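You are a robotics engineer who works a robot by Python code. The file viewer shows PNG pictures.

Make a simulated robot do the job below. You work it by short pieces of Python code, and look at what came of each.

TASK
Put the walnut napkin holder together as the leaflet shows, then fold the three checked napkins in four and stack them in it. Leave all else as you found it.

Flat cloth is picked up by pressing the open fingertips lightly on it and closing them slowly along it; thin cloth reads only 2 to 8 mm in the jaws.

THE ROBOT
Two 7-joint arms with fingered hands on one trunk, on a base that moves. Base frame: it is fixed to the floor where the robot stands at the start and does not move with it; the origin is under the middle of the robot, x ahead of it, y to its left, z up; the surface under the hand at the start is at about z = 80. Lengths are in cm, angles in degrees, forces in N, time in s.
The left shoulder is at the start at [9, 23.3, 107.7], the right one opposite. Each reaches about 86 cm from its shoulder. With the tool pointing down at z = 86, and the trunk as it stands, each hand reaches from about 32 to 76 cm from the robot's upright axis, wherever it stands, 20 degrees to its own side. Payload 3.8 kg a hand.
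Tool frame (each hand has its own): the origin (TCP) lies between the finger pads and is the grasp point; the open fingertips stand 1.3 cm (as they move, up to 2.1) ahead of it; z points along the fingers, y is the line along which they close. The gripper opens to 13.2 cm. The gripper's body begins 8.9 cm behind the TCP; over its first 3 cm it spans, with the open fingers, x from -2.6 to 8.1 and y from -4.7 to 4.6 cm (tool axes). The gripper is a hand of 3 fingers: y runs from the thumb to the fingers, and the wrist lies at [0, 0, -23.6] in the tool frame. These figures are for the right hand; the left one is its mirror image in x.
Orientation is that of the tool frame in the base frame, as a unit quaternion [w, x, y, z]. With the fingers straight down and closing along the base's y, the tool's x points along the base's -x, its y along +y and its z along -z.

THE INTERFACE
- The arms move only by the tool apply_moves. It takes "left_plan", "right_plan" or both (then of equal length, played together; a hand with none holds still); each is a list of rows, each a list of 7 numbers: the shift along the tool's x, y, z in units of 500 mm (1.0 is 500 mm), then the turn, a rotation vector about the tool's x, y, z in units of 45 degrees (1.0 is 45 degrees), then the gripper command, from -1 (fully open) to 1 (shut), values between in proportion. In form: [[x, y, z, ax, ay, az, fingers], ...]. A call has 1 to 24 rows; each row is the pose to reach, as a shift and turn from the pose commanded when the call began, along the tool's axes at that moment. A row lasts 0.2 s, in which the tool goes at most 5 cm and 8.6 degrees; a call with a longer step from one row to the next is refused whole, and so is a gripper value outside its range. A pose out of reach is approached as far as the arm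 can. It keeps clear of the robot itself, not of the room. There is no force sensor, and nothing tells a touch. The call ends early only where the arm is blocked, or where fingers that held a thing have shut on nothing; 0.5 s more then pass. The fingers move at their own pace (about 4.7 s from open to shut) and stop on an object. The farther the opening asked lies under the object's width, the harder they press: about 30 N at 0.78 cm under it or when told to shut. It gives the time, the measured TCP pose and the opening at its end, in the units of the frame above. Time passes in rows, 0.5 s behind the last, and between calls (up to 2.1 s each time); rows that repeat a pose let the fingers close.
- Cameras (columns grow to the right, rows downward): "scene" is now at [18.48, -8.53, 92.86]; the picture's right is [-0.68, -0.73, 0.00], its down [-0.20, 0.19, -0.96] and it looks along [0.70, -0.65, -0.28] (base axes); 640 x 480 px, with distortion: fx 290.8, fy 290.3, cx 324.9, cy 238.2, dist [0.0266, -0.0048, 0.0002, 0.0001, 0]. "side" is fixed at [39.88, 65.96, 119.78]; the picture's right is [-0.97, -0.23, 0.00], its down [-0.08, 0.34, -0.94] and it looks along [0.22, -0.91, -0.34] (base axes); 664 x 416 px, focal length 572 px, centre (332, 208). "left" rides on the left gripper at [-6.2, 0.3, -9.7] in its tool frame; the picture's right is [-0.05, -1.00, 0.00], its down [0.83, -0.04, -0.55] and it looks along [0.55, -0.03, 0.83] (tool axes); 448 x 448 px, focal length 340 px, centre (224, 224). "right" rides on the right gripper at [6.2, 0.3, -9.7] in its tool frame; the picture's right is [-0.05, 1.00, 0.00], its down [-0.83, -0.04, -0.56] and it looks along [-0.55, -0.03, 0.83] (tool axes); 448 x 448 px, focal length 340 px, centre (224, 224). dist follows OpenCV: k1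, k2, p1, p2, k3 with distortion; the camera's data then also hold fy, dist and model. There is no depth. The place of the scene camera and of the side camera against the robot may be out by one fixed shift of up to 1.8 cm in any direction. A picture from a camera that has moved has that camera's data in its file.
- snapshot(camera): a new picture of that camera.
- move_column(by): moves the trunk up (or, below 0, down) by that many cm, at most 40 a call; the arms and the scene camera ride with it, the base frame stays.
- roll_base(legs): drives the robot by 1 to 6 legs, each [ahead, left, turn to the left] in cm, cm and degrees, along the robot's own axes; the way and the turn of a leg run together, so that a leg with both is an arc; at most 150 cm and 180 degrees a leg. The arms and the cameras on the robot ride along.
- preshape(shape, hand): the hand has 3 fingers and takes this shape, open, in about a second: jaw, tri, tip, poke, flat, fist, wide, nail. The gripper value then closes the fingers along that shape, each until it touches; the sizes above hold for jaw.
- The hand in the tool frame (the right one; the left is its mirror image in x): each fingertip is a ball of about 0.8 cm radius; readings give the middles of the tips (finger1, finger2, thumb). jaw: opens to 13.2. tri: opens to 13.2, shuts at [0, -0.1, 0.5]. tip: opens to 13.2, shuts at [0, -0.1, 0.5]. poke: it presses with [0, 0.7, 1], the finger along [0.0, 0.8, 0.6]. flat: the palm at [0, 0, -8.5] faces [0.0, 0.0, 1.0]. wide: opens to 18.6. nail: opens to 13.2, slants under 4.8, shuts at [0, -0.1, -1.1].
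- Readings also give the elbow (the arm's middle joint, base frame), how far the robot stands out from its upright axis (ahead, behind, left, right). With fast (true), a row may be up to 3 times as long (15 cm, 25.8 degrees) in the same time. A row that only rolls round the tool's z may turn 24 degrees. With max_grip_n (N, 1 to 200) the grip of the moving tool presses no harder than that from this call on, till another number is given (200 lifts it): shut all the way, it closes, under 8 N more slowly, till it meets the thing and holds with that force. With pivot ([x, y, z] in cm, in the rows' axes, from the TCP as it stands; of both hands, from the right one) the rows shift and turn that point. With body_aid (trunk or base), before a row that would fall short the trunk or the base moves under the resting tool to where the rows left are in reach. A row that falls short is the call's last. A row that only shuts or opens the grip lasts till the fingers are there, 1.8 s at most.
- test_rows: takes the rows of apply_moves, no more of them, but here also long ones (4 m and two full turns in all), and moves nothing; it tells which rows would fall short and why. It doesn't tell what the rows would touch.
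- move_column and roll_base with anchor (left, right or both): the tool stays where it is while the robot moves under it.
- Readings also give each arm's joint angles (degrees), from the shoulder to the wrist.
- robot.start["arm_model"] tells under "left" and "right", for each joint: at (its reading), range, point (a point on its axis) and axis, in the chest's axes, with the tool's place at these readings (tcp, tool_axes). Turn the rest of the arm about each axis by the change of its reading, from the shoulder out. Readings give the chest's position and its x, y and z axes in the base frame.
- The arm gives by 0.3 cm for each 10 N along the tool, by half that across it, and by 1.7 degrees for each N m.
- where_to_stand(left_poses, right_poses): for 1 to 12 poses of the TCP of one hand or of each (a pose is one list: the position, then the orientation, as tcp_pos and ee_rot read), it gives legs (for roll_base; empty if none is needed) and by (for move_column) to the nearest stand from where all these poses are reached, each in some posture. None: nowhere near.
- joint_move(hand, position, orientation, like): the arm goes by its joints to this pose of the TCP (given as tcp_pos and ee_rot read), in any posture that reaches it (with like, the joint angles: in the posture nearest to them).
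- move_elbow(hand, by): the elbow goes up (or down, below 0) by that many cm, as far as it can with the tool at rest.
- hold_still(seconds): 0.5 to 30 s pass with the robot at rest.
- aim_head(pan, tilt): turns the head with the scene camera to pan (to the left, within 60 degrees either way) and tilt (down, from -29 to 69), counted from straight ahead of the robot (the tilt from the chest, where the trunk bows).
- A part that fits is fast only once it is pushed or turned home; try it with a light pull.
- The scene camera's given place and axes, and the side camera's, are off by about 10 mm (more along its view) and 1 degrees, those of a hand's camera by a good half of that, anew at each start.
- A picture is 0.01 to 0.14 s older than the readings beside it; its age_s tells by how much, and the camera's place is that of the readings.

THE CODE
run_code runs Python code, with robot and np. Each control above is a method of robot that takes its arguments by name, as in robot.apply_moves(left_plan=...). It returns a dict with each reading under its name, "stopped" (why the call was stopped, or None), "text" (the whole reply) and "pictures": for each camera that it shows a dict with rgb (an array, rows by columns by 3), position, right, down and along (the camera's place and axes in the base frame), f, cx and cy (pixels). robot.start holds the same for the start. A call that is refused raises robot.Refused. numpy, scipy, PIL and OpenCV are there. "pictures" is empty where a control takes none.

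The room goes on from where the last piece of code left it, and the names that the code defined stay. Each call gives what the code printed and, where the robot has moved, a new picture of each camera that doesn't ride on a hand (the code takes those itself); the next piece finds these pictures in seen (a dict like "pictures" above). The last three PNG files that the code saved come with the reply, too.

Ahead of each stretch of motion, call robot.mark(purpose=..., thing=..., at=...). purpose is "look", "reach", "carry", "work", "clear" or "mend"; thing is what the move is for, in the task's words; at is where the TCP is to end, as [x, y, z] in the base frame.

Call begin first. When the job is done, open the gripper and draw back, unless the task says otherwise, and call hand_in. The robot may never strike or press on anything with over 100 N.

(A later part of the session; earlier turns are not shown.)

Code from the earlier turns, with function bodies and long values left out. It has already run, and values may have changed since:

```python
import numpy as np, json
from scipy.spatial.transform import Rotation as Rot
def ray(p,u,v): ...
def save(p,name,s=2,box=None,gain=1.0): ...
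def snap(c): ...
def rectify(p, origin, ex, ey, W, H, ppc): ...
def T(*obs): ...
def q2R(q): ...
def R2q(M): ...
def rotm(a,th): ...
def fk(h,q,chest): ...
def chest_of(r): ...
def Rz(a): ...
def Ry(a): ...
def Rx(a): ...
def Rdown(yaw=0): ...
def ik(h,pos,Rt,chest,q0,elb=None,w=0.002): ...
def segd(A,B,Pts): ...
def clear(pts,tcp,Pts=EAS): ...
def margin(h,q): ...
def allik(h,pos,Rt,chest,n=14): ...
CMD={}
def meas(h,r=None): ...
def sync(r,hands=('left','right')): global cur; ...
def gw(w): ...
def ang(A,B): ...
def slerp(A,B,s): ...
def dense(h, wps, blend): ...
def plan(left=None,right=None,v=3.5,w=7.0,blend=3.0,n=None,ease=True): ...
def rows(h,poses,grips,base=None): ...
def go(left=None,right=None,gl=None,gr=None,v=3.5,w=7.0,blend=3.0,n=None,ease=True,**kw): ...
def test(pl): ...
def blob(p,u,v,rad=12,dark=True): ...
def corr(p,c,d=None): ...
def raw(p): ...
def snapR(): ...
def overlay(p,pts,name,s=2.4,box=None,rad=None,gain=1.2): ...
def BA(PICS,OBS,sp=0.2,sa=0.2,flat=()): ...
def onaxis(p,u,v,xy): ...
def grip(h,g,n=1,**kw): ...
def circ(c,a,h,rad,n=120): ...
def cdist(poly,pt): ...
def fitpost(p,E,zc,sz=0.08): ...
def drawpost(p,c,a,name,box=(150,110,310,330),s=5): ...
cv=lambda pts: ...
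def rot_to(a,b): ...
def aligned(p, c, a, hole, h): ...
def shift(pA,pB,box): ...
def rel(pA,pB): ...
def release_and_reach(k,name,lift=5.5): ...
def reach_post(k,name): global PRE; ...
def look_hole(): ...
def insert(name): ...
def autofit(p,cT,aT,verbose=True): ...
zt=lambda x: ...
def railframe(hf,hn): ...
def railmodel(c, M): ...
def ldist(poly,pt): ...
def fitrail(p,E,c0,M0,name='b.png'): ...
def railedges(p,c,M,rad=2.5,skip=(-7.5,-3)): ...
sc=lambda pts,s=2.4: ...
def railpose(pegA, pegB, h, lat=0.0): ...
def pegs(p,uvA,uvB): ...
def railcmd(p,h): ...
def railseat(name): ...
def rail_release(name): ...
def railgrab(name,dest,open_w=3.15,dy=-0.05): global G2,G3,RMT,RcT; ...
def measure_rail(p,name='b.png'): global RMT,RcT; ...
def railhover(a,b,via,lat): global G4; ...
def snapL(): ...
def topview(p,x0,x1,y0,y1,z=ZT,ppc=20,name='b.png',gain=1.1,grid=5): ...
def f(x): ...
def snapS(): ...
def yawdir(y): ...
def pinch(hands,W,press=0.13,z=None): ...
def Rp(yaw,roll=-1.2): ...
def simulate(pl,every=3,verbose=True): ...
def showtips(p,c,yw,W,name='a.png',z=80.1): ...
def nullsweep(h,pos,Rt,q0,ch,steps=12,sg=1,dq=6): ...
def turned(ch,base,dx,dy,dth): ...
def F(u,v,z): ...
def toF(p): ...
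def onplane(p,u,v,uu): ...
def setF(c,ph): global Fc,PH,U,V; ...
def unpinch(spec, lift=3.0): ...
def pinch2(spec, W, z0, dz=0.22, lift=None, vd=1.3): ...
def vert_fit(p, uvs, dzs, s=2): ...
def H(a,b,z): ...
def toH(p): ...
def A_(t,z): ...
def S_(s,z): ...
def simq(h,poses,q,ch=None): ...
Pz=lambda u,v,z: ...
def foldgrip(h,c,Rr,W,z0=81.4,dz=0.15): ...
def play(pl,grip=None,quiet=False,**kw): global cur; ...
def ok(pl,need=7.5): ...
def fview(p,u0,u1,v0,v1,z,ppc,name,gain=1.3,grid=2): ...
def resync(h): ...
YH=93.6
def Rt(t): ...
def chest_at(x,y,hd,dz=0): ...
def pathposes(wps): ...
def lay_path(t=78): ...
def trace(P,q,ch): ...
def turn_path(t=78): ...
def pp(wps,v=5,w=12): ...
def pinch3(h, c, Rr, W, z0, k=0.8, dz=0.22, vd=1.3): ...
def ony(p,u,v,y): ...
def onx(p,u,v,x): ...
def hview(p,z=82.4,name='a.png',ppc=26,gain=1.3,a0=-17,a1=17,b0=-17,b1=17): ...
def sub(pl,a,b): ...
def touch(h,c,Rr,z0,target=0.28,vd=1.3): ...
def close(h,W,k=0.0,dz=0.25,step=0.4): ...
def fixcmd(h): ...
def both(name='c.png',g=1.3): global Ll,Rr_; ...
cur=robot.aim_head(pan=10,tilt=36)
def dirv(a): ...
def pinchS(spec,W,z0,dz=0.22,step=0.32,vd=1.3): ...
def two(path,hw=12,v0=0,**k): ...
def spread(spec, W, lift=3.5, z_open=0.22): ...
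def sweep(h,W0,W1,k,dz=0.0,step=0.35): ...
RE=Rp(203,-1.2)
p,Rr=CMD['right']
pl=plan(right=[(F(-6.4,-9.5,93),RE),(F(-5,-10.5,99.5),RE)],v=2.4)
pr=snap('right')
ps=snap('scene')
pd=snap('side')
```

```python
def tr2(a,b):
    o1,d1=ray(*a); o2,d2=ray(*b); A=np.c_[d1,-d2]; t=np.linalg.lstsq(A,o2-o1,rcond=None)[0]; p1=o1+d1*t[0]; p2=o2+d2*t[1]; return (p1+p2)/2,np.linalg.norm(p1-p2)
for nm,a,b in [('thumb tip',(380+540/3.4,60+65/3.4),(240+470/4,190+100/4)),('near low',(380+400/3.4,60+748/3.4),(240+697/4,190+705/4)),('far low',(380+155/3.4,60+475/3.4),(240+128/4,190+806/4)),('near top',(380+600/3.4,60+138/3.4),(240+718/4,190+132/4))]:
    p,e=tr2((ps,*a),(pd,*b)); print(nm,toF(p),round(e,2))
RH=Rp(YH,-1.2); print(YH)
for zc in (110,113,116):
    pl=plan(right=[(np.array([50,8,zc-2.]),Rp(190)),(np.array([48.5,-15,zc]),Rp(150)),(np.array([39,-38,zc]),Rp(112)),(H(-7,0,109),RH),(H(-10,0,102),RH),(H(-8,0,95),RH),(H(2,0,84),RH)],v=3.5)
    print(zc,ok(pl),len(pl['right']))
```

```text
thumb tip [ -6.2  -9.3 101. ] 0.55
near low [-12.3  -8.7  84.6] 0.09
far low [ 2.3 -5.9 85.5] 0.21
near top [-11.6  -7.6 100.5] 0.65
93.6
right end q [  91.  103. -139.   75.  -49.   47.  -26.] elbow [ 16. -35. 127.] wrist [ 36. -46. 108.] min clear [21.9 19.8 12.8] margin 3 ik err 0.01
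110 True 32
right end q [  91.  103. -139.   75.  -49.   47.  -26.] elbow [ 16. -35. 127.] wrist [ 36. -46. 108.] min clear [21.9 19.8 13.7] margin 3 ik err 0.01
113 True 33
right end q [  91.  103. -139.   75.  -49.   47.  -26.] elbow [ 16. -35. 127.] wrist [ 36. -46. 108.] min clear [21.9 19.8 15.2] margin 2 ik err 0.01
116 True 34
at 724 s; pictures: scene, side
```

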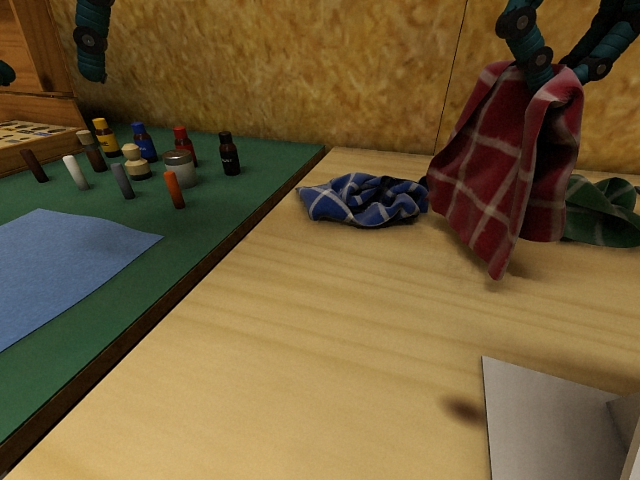

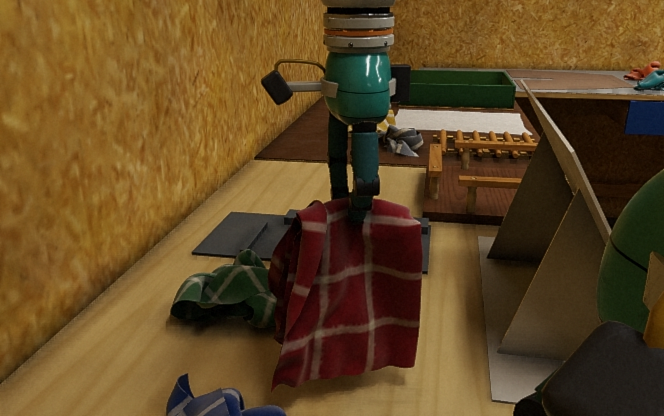

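```python
am=robot.start['arm_model']['right']; print([j['range'] for j in am['joints']] if 'joints' in am else am)
pl=plan(right=[(np.array([50,8,108.]),Rp(190)),(np.array([48.5,-15,110]),Rp(150)),(np.array([39,-38,110]),Rp(112)),(H(-7,1,108),RH),(H(-11,1,101),RH),(H(-9,1,95),RH),(H(2,1,84),RH)],v=3.5)
ch=chest_of(cur); q=np.array(cur['right_joint angles'])
for i,(p,Rr) in enumerate(pl['right']):
    q,e,pts=ik('right',p,Rr,ch,q)
    if i%2==0: print(i,p.round(0),q.round(0),round(margin('right',q)),pts[3].round(0))
```

```text
{'at': [20.41, 126.53, 21.28, 92.05, -54.93, 98.13, 110.08], 'range': [[-66.0, 170.0], [-23.0, 147.0], [-147.0, 147.0], [2.0, 144.0], [-164.0, 164.0], [-115.0, 115.0], [-172.0, 172.0]], 'point': [[2.0, -17.39, 0.0], [2.71, -24.25, 0.12], [1.59, -32.09, 5.69], [1.22, -49.45, 20.39], [8.17, -48.63, 27.49], [23.5, -41.86, 38.84], [26.07, -41.86, 33.98]], 'axis': [[0.0, -0.9553, 0.2955], [-0.9372, -0.1031, -0.3332], [-0.1155, -0.8097, 0.5754], [-0.6468, 0.5009, 0.5751], [0.7575, 0.3345, 0.5606], [-0.2992, 0.9411, -0.1573], [0.4673, 0.0008, -0.8841]], 'slides': [False, False, False, False, False, False, False], 'tcp': [34.54, -41.84, 17.94], 'tool_axes': [[-0.8841, 0.0057, -0.4673], [0.0046, 1.0, 0.0034], [0.4673, 0.0008, -0.8841]]}
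0 [ 50.  16. 101.] [ 113.   45. -105.   80.  -64.   73.  -49.] 42 [ 34.  -8. 132.]
2 [ 50.  11. 105.] [ 118.   54. -106.   85.  -62.   77.  -45.] 38 [ 33. -12. 135.]
4 [ 50.   5. 108.] [ 121.   63. -108.   89.  -61.   80.  -41.] 35 [ 30. -17. 136.]
6 [ 49.  -2. 109.] [ 122.   73. -111.   93.  -62.   81.  -35.] 34 [ 28. -21. 136.]
8 [ 49.  -8. 109.] [ 124.   81. -114.   94.  -64.   84.  -31.] 31 [ 25. -25. 136.]
10 [ 48. -15. 110.] [ 126.   89. -116.   92.  -66.   87.  -27.] 28 [ 22. -29. 135.]
12 [ 46. -21. 110.] [ 128.   98. -118.   93.  -69.   90.  -23.] 25 [ 18. -32. 133.]
14 [ 43. -28. 110.] [ 129.  107. -119.   92.  -73.   94.  -20.] 21 [ 15. -34. 131.]
16 [ 41. -34. 110.] [ 130.  114. -118.   89.  -77.   99.  -19.] 16 [ 12. -36. 129.]
18 [ 37. -39. 110.] [ 131.  122. -115.   87.  -82.  103.  -17.] 12 [  8. -37. 127.]
20 [ 31. -43. 109.] [ 130.  132. -110.   91.  -87.  108.  -15.] 7 [  3. -38. 124.]
22 [ 25. -45. 106.] [ 128.  142. -108.   94.  -91.  109.  -14.] 5 [ -1. -37. 121.]
24 [ 23. -46. 100.] [ 105.  143. -110.   99.  -82.   87.  -16.] 4 [ -5. -36. 125.]
26 [ 26. -45.  94.] [ 108.  137. -123.   96.  -82.   76.  -15.] 10 [ -1. -37. 125.]
28 [ 31. -45.  89.] [ 114.  125. -140.   88.  -76.   64.  -14.] 7 [  5. -37. 126.]
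30 [ 35. -45.  85.] [  97.  107. -142.   80.  -55.   48.  -21.] 5 [ 14. -35. 127.]
at 724 s; pictures: none, as the robot has not moved
```

```python
RH8=Rp(YH-7,-1.2)
robot.mark(purpose='carry',thing='red checked napkin into the walnut holder',at=list(H(-11,1,101.5)))
pl=plan(right=[(np.array([50.5,8,107.]),Rp(190)),(np.array([49,-15,110]),Rp(150)),(np.array([39,-38,110]),Rp(110)),(H(-7,1,108),RH8),(H(-11,1,101.5),RH8)],v=3.5)
if ok(pl): play(pl)
pr=snap('right'); save(pr,'a.png',2,gain=1.4); pd=snap('side'); save(pd,'c.png',5,box=(400,40,600,220),gain=1.4); print(cur['robot x, y, heading'],cur['chest position'])
```

```text
right end q [ 106.  144. -107.   99.  -82.   91.  -10.] elbow [ -5. -36. 125.] wrist [ 23. -46. 125.] min clear [21.8 23.5 13. ] margin 3 ik err 0.0
t=731.8 right at [ 22.71 -45.82 102.02] err [ 0.25 -0.13  0.52] ang 0.35 w 0.65 q [103.8, 143.6, -105.8, 98.7, -80.8, 89.6, -10.2] elb [-5.21, -36.1, 125.79]
[-2.89, 17.11, 12.4] [-5.2, 16.58, 118.53]
at 733 s; pictures: scene, side, a.png, c.png
```

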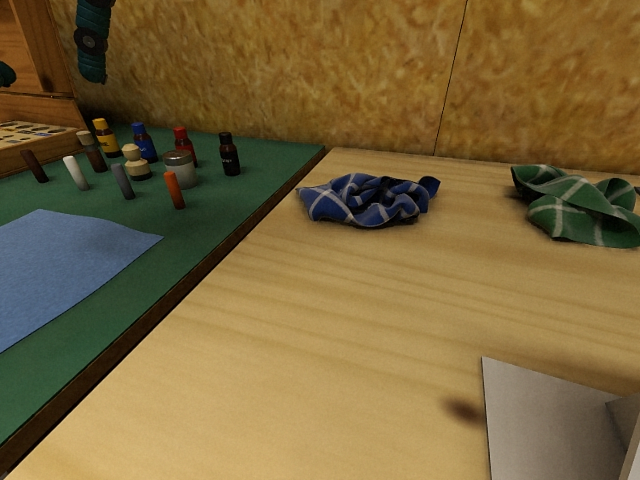

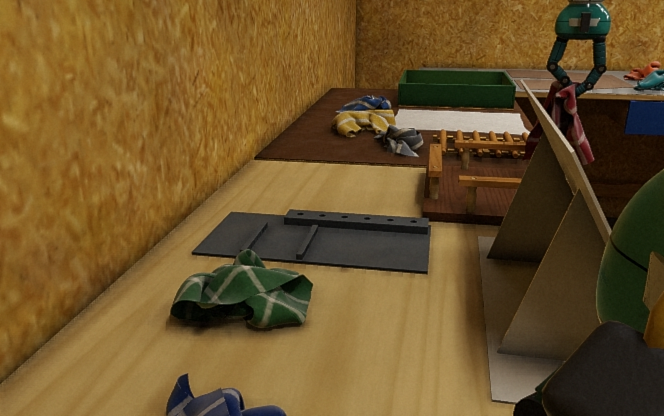

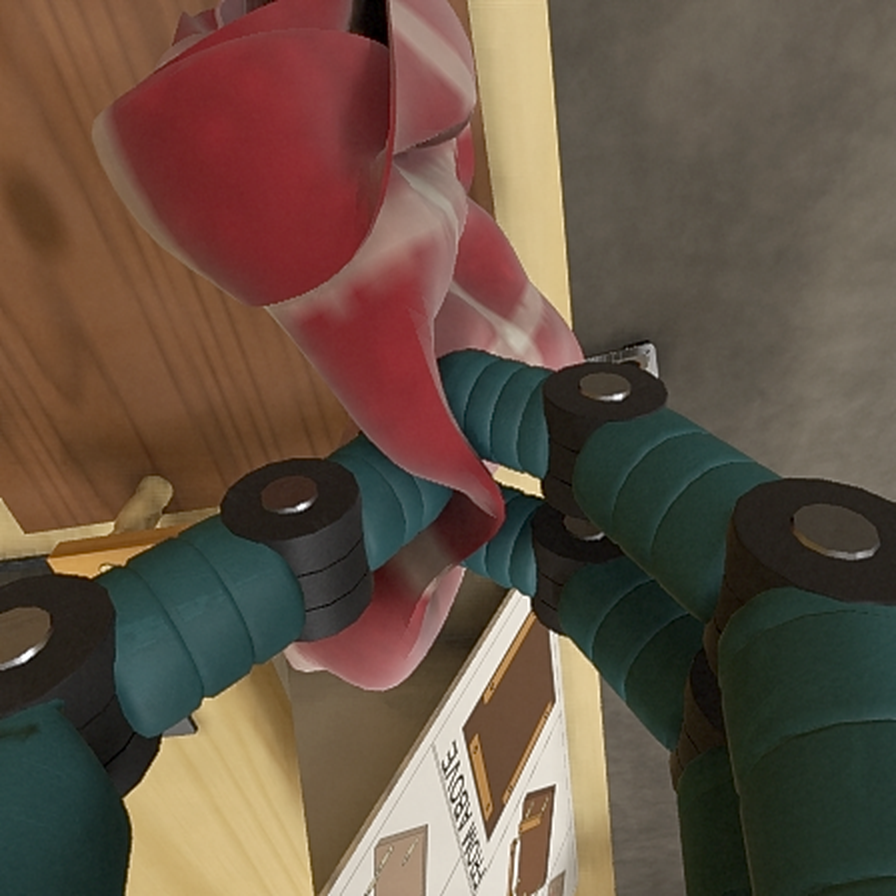

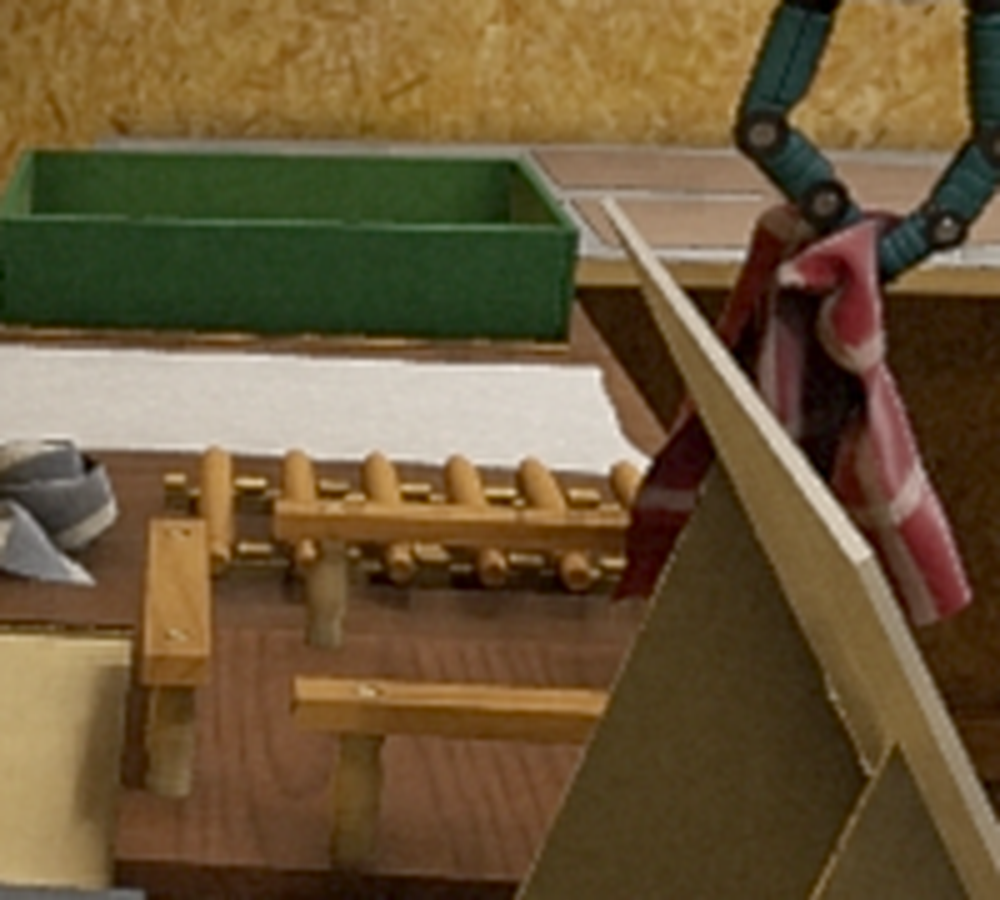

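```python
robot.mark(purpose='carry',thing='red checked napkin: lay it in the holder',at=list(H(3.2,0.8,83.9)))
pl=plan(right=[(H(-10.8,1,97.8),RH8),(H(-6.8,1,93.6),Rp(YH-4)),(H(-2.7,0.9,90.0),RH),(H(0.9,0.8,86.6),RH),(H(3.1,0.8,83.9),RH)],v=1.7,blend=1.5)
if ok(pl): play(pl)
pr=snap('right'); save(pr,'a.png',2,gain=1.3); pd=snap('side'); save(pd,'c.png',6,box=(410,90,570,230),gain=1.4); print(toH(meas('right')[0]),cur['right_fingertips'])
```

```text
right end q [  95.  101. -145.   75.  -47.   46.  -26.] elbow [ 17. -34. 127.] wrist [ 37. -45. 108.] min clear [25.3 19.  20.9] margin 2 ik err 0.0
t=737.6 right at [ 36.62 -45.16  84.34] err [ 0.08 -0.15  0.44] ang 0.4 w 0.65 q [83.7, 103.3, -128.7, 75.6, -52.7, 48.8, -22.2] elb [15.8, -35.09, 126.5]
[ 3.2  0.6 84.3] [[1.28, 0.56, 0.33], [-1.23, 0.5, 0.27], [0.02, -0.51, -0.03]]
at 738 s; pictures: scene, side, a.png, c.png
```

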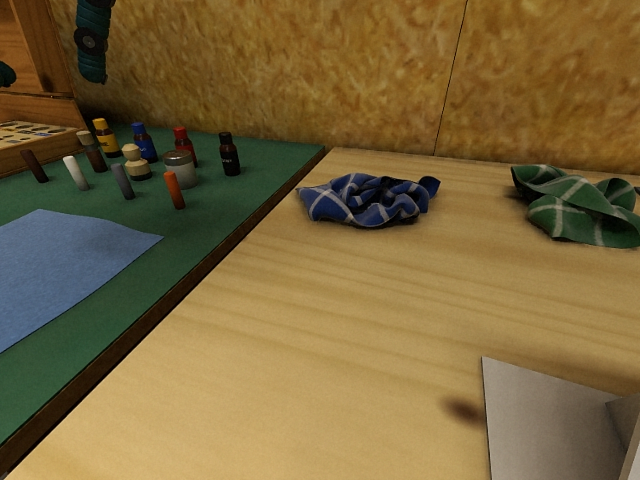

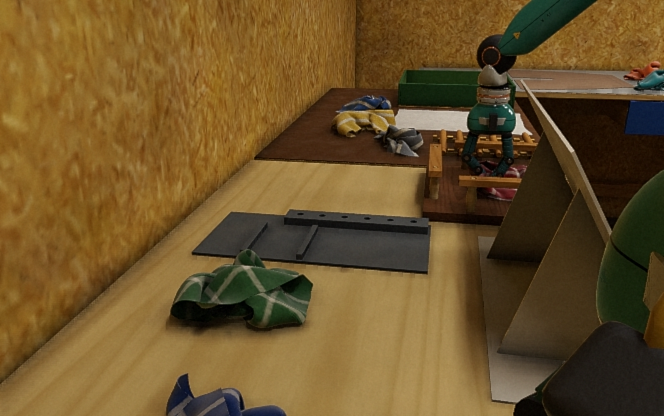

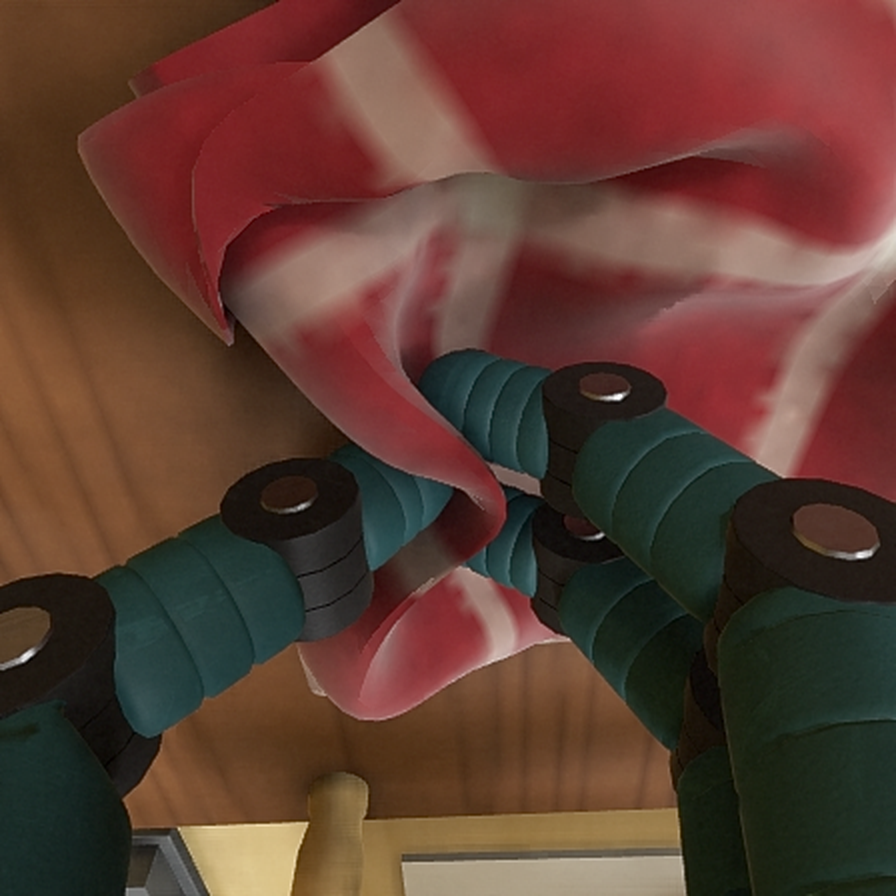

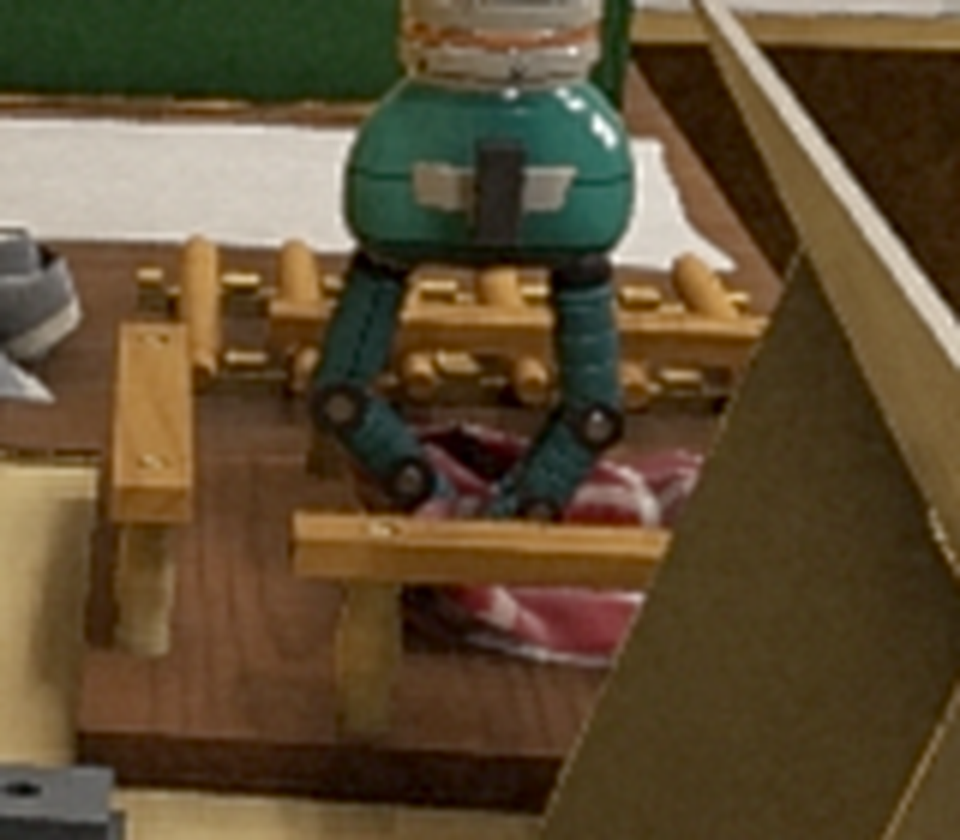

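```python
robot.mark(purpose='clear',thing='red checked napkin in the holder',at=list(H(2,-3,103)))
unpinch({'right':(H(3.8,0.8,83.55),RH,3.2)},lift=3.0)
pl=plan(right=[(H(4,0.3,92),RH),(H(1,-2,103),RH)],v=3.5)
if ok(pl): play(pl)
pr=snap('right'); save(pr,'a.png',2,gain=1.2); hview(pr,82.8,'b.png'); pd=snap('side'); save(pd,'c.png',6,box=(410,90,570,230),gain=1.4)
```

```text
t=740.7 right at [ 39.   -44.99  86.96] err [ 0.06 -0.13  0.41] ang 0.4 w 3.0 q [86.2, 102.6, -126.0, 72.5, -54.4, 54.6, -20.9] elb [16.39, -34.79, 126.79]
right end q [ 102.  120. -109.   75.  -73.   86.  -20.] elbow [  7. -37. 129.] wrist [ 35. -48. 127.] min clear [26.3 20.4 22.7] margin 22 ik err 0.0
t=743.2 right at [ 34.92 -47.94 103.4 ] err [ 0.3  -0.01  0.4 ] ang 0.14 w 3.0 q [96.1, 119.6, -104.5, 73.9, -71.1, 85.5, -20.6] elb [7.79, -36.49, 129.0]
at 743 s; pictures: scene, side, a.png, b.png, c.png
```

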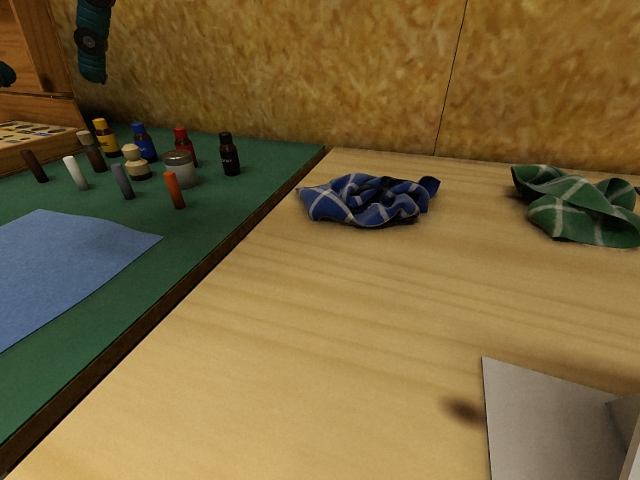

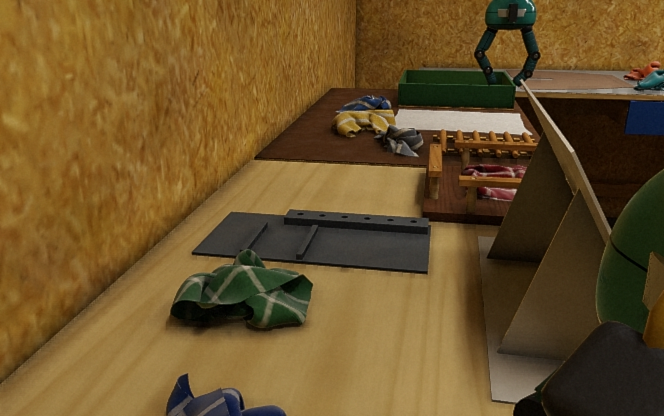

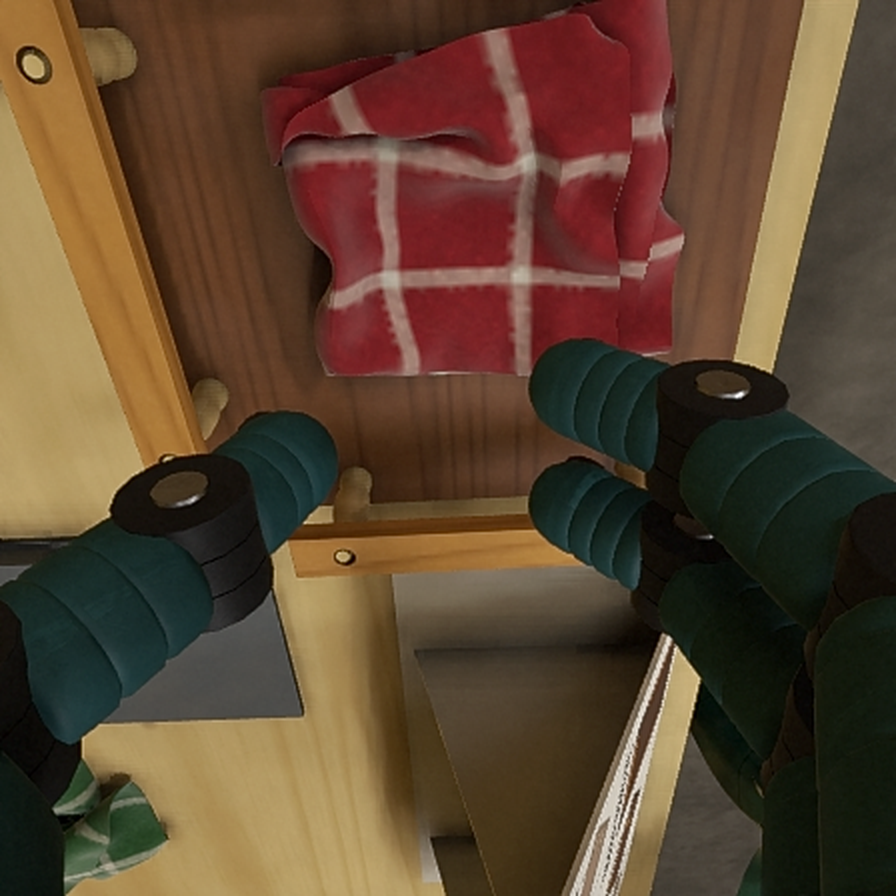

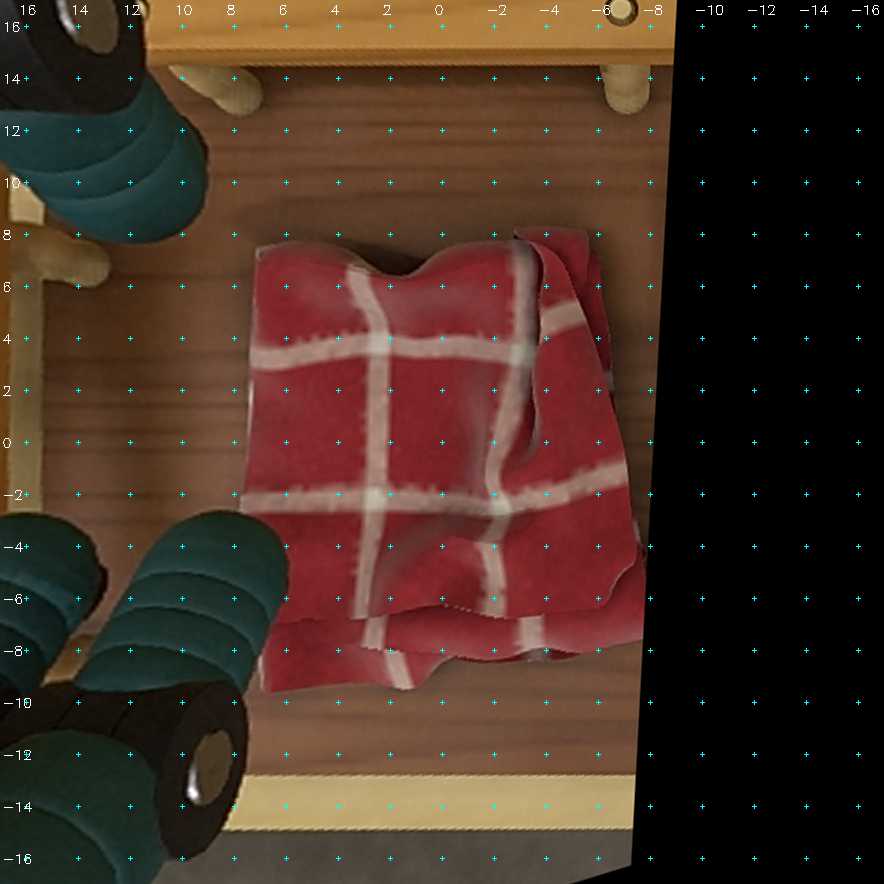

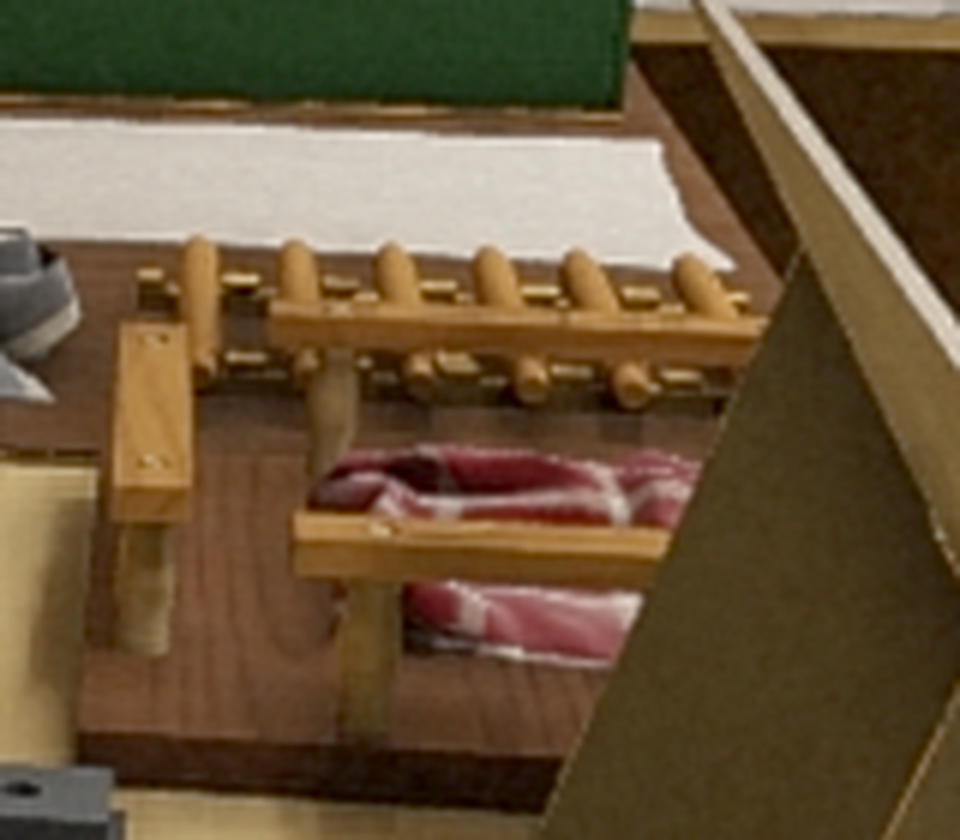

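```python
ps=snap('scene'); save(ps,'a.png',6,box=(285,160,455,240),gain=1.5); pd=snap('side'); save(pd,'b.png',6,box=(150,340,320,416),gain=1.5)
pl=plan(right=[(np.array([42,-36,107.]),Rp(112)),(np.array([52,-12,108]),Rp(150)),(np.array([61,19,100]),Rp(175))],left=[(np.array([46,50,101.]),Rp(35)),(np.array([61,43,99]),Rp(20))],v=4)
print(ok(pl),len(pl['right']))
```

```text
left end q [101.  18. -89.  19. -76.  82. -62.] elbow [ 26.  44. 122.] wrist [ 56.  42. 122.] min clear [31.9 31.4 37.3] margin 17 ik err 3.44
right end q [102.  16. -90.  14. -73.  91. -54.] elbow [ 34.   7. 122.] wrist [ 61.  19. 124.] min clear [14.7 15.2 14.6] margin 12 ik err 0.01
NOT OK: left hand would fall short: row 16, 17, 18, 19, 20 (row 16: the arm is stretched; short by 1.2 cm and 1.0 degrees; no clear posture reaches the last pose from here; it does with the base 10.0 cm ahead and 0.0 to the left; it does with the tool turned by [10.0, -28.0, -1.0] degrees about the base axes; with body_aid the robot looks for a place from which the rows are in reach)
left fingertips at the last pose, as now bent (base frame): [[61.2, 46.2, 98.3], [59.0, 45.4, 98.4], [62.2, 39.9, 98.3]]
right fingertips at the last pose, as now bent (base frame): [[62.1, 16.5, 99.5], [59.7, 16.7, 99.5], [61.3, 21.5, 99.3]]
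False 20
at 743 s; pictures: scene, side, a.png, b.png
```

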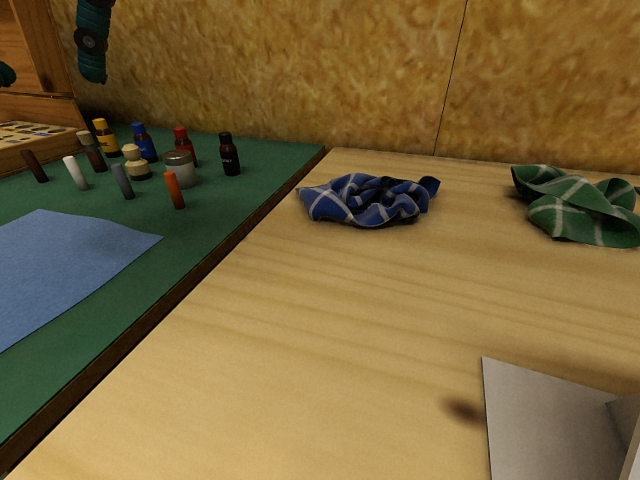

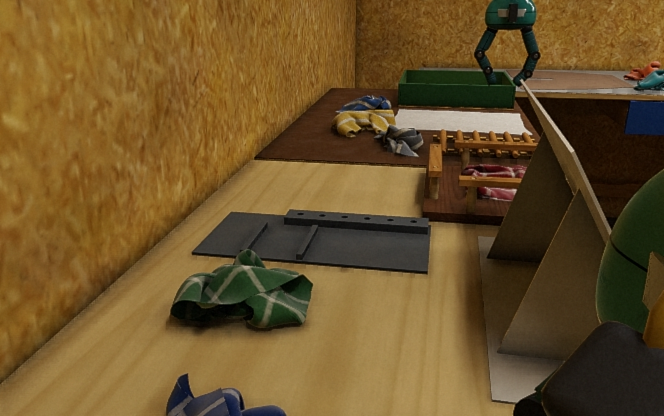

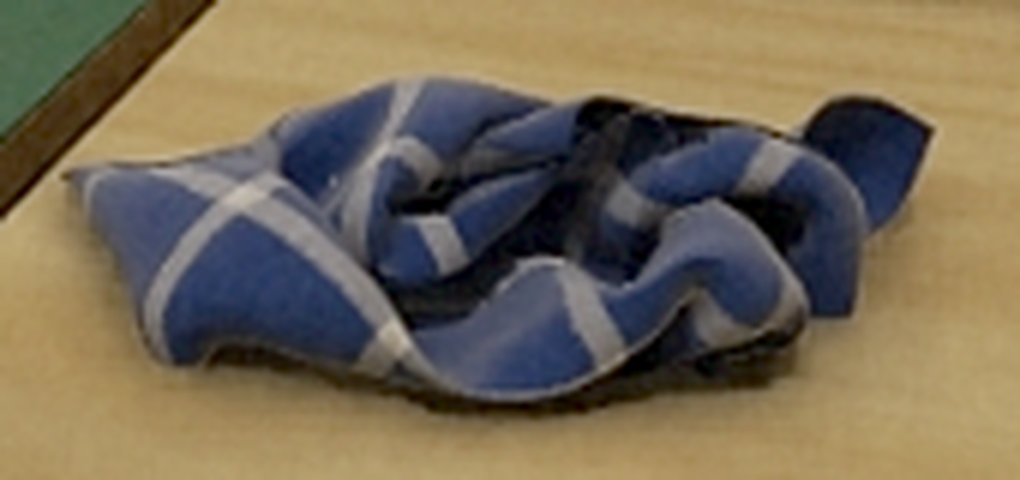

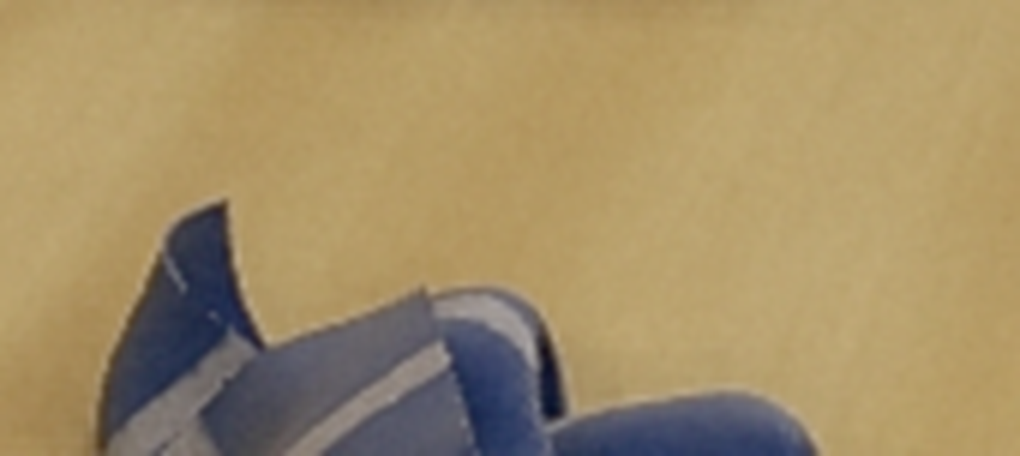

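```python
robot.mark(purpose='reach',thing='blue checked napkin',at=[60.5,21,97])
pl=plan(right=[(np.array([42,-36,107.]),Rp(112)),(np.array([52,-12,108]),Rp(150)),(np.array([60.5,21,97]),Rp(165))],left=[(np.array([45,50,101.]),Rp(30)),(np.array([55.5,43,97]),Rp(10))],v=4)
if ok(pl): play(pl,{'right':gw(4.5)})
pr=snap('right'); pf=snap('left'); save(pr,'a.png',2.2,gain=1.4); save(pf,'b.png',2.2,gain=1.4)
```

```text
left end q [ 97.  21. -78.  25. -86.  90. -69.] elbow [ 26.  45. 121.] wrist [ 56.  43. 121.] min clear [33.  32.  36.3] margin 23 ik err 0.01
right end q [100.  12. -91.  11. -72.  89. -44.] elbow [ 33.   8. 121.] wrist [ 60.  21. 121.] min clear [13.  13.2 14.6] margin 9 ik err 0.23
NOT OK: right hand would fall short: row 21 (row 21: the arm is stretched; short by 0.7 cm and 0.0 degrees; the last pose is in reach with the trunk moved by -10.0 cm; with body_aid the robot looks for a place from which the rows are in reach)
left fingertips at the last pose, as now bent (base frame): [[56.3, 46.2, 96.4], [53.9, 45.8, 96.4], [56.2, 39.8, 96.4]]
right fingertips at the last pose, as now bent (base frame): [[61.1, 18.3, 96.4], [58.8, 18.9, 96.5], [61.2, 23.4, 96.3]]
at 743 s; pictures: scene, side, a.png, b.png
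```

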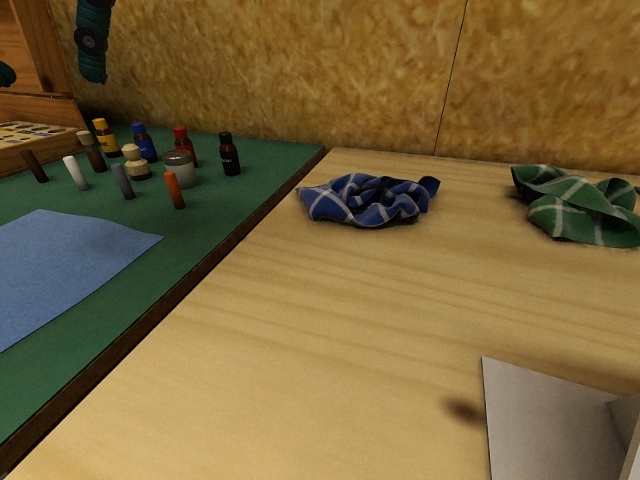

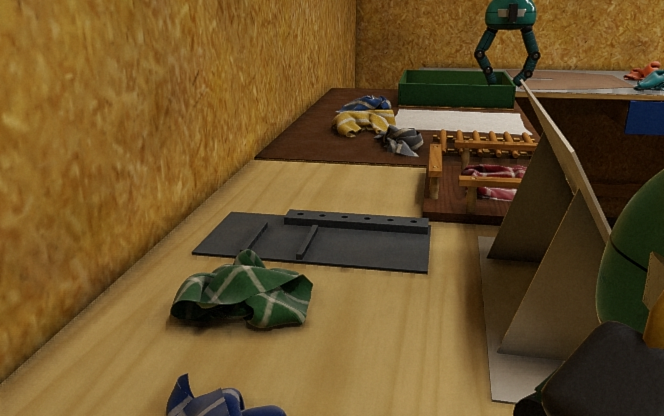

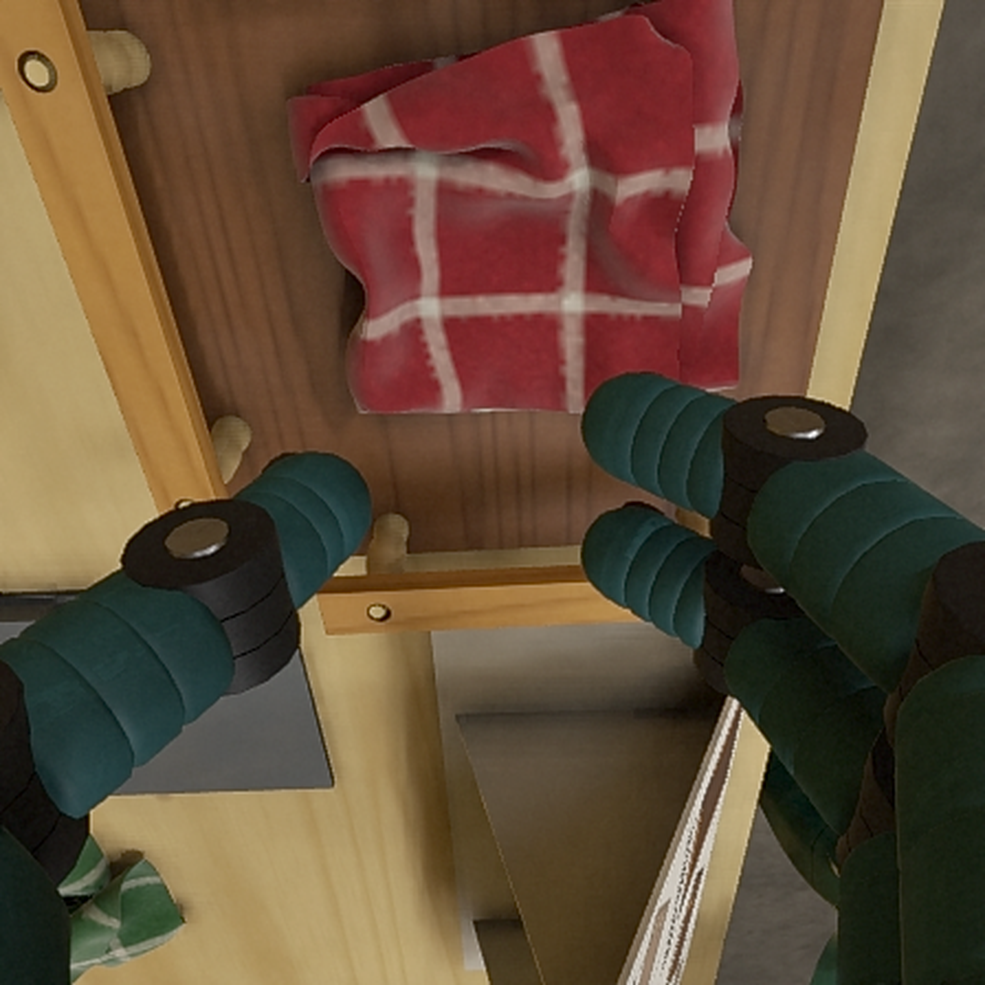

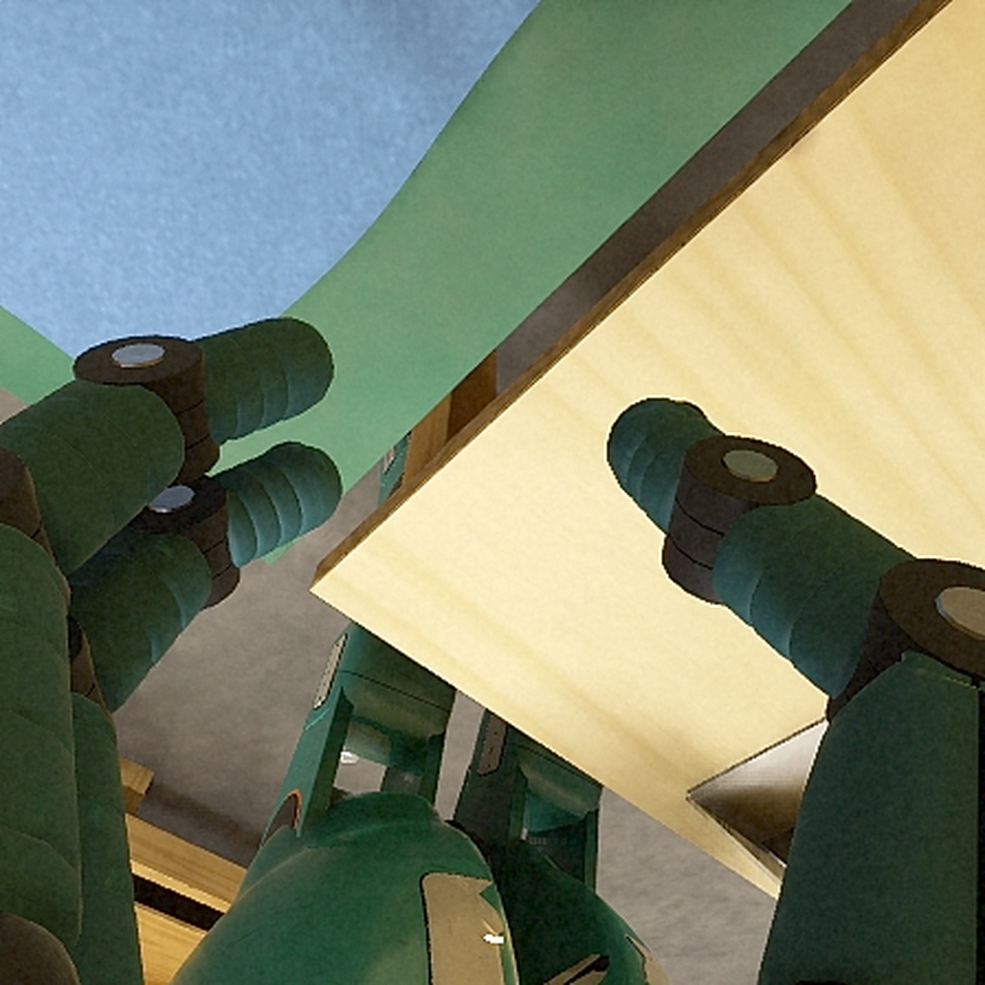

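```python
def lean(Rr,d,a):
    ax=np.array([np.sin(np.radians(d)),-np.cos(np.radians(d)),0.0])   # tool z (down) tips toward direction d
    return Rot.from_rotvec(ax*np.radians(a)).as_matrix()@Rr
print(lean(Rp(180,0),0,15)[:,2])
robot.mark(purpose='reach',thing='blue checked napkin',at=[61,22,97])
pl=plan(right=[(np.array([42,-36,107.]),Rp(112)),(np.array([52,-12,108]),Rp(150)),(np.array([61,22,97]),lean(Rp(185),10,16))],left=[(np.array([45,50,101.]),lean(Rp(30),0,6)),(np.array([57,43,97]),lean(Rp(10),0,16))],v=4)
if ok(pl):
    play(pl,{'right':gw(4.5)})
    pr=snap('right'); pf=snap('left'); save(pr,'a.png',2.2,gain=1.4); save(pf,'b.png',2.2,gain=1.4)
```

```text
[ 0.26  0.   -0.97]
left end q [ 93.  37. -77.  59. -95.  74. -49.] elbow [ 23.  54. 121.] wrist [ 51.  43. 120.] min clear [40.6 34.8 35. ] margin 28 ik err 0.01
right end q [101.  32. -92.  58. -87.  70. -35.] elbow [ 36.  -2. 124.] wrist [ 55.  21. 120.] min clear [16.  17.4 14.6] margin 24 ik err 0.0
t=747.9 left at [57.18 42.94 97.08] err [ 0.18 -0.06  0.08] ang 0.49 w 4.58 q [92.6, 35.8, -76.7, 58.3, -95.4, 74.6, -50.1] elb [23.3, 53.9, 120.88]
t=747.9 right at [61.18 22.05 97.42] err [0.18 0.05 0.42] ang 0.33 w 4.38 q [101.0, 31.7, -91.6, 57.5, -86.9, 70.5, -35.0] elb [35.99, -1.73, 124.3]
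at 748 s; pictures: scene, side, a.png, b.png
```

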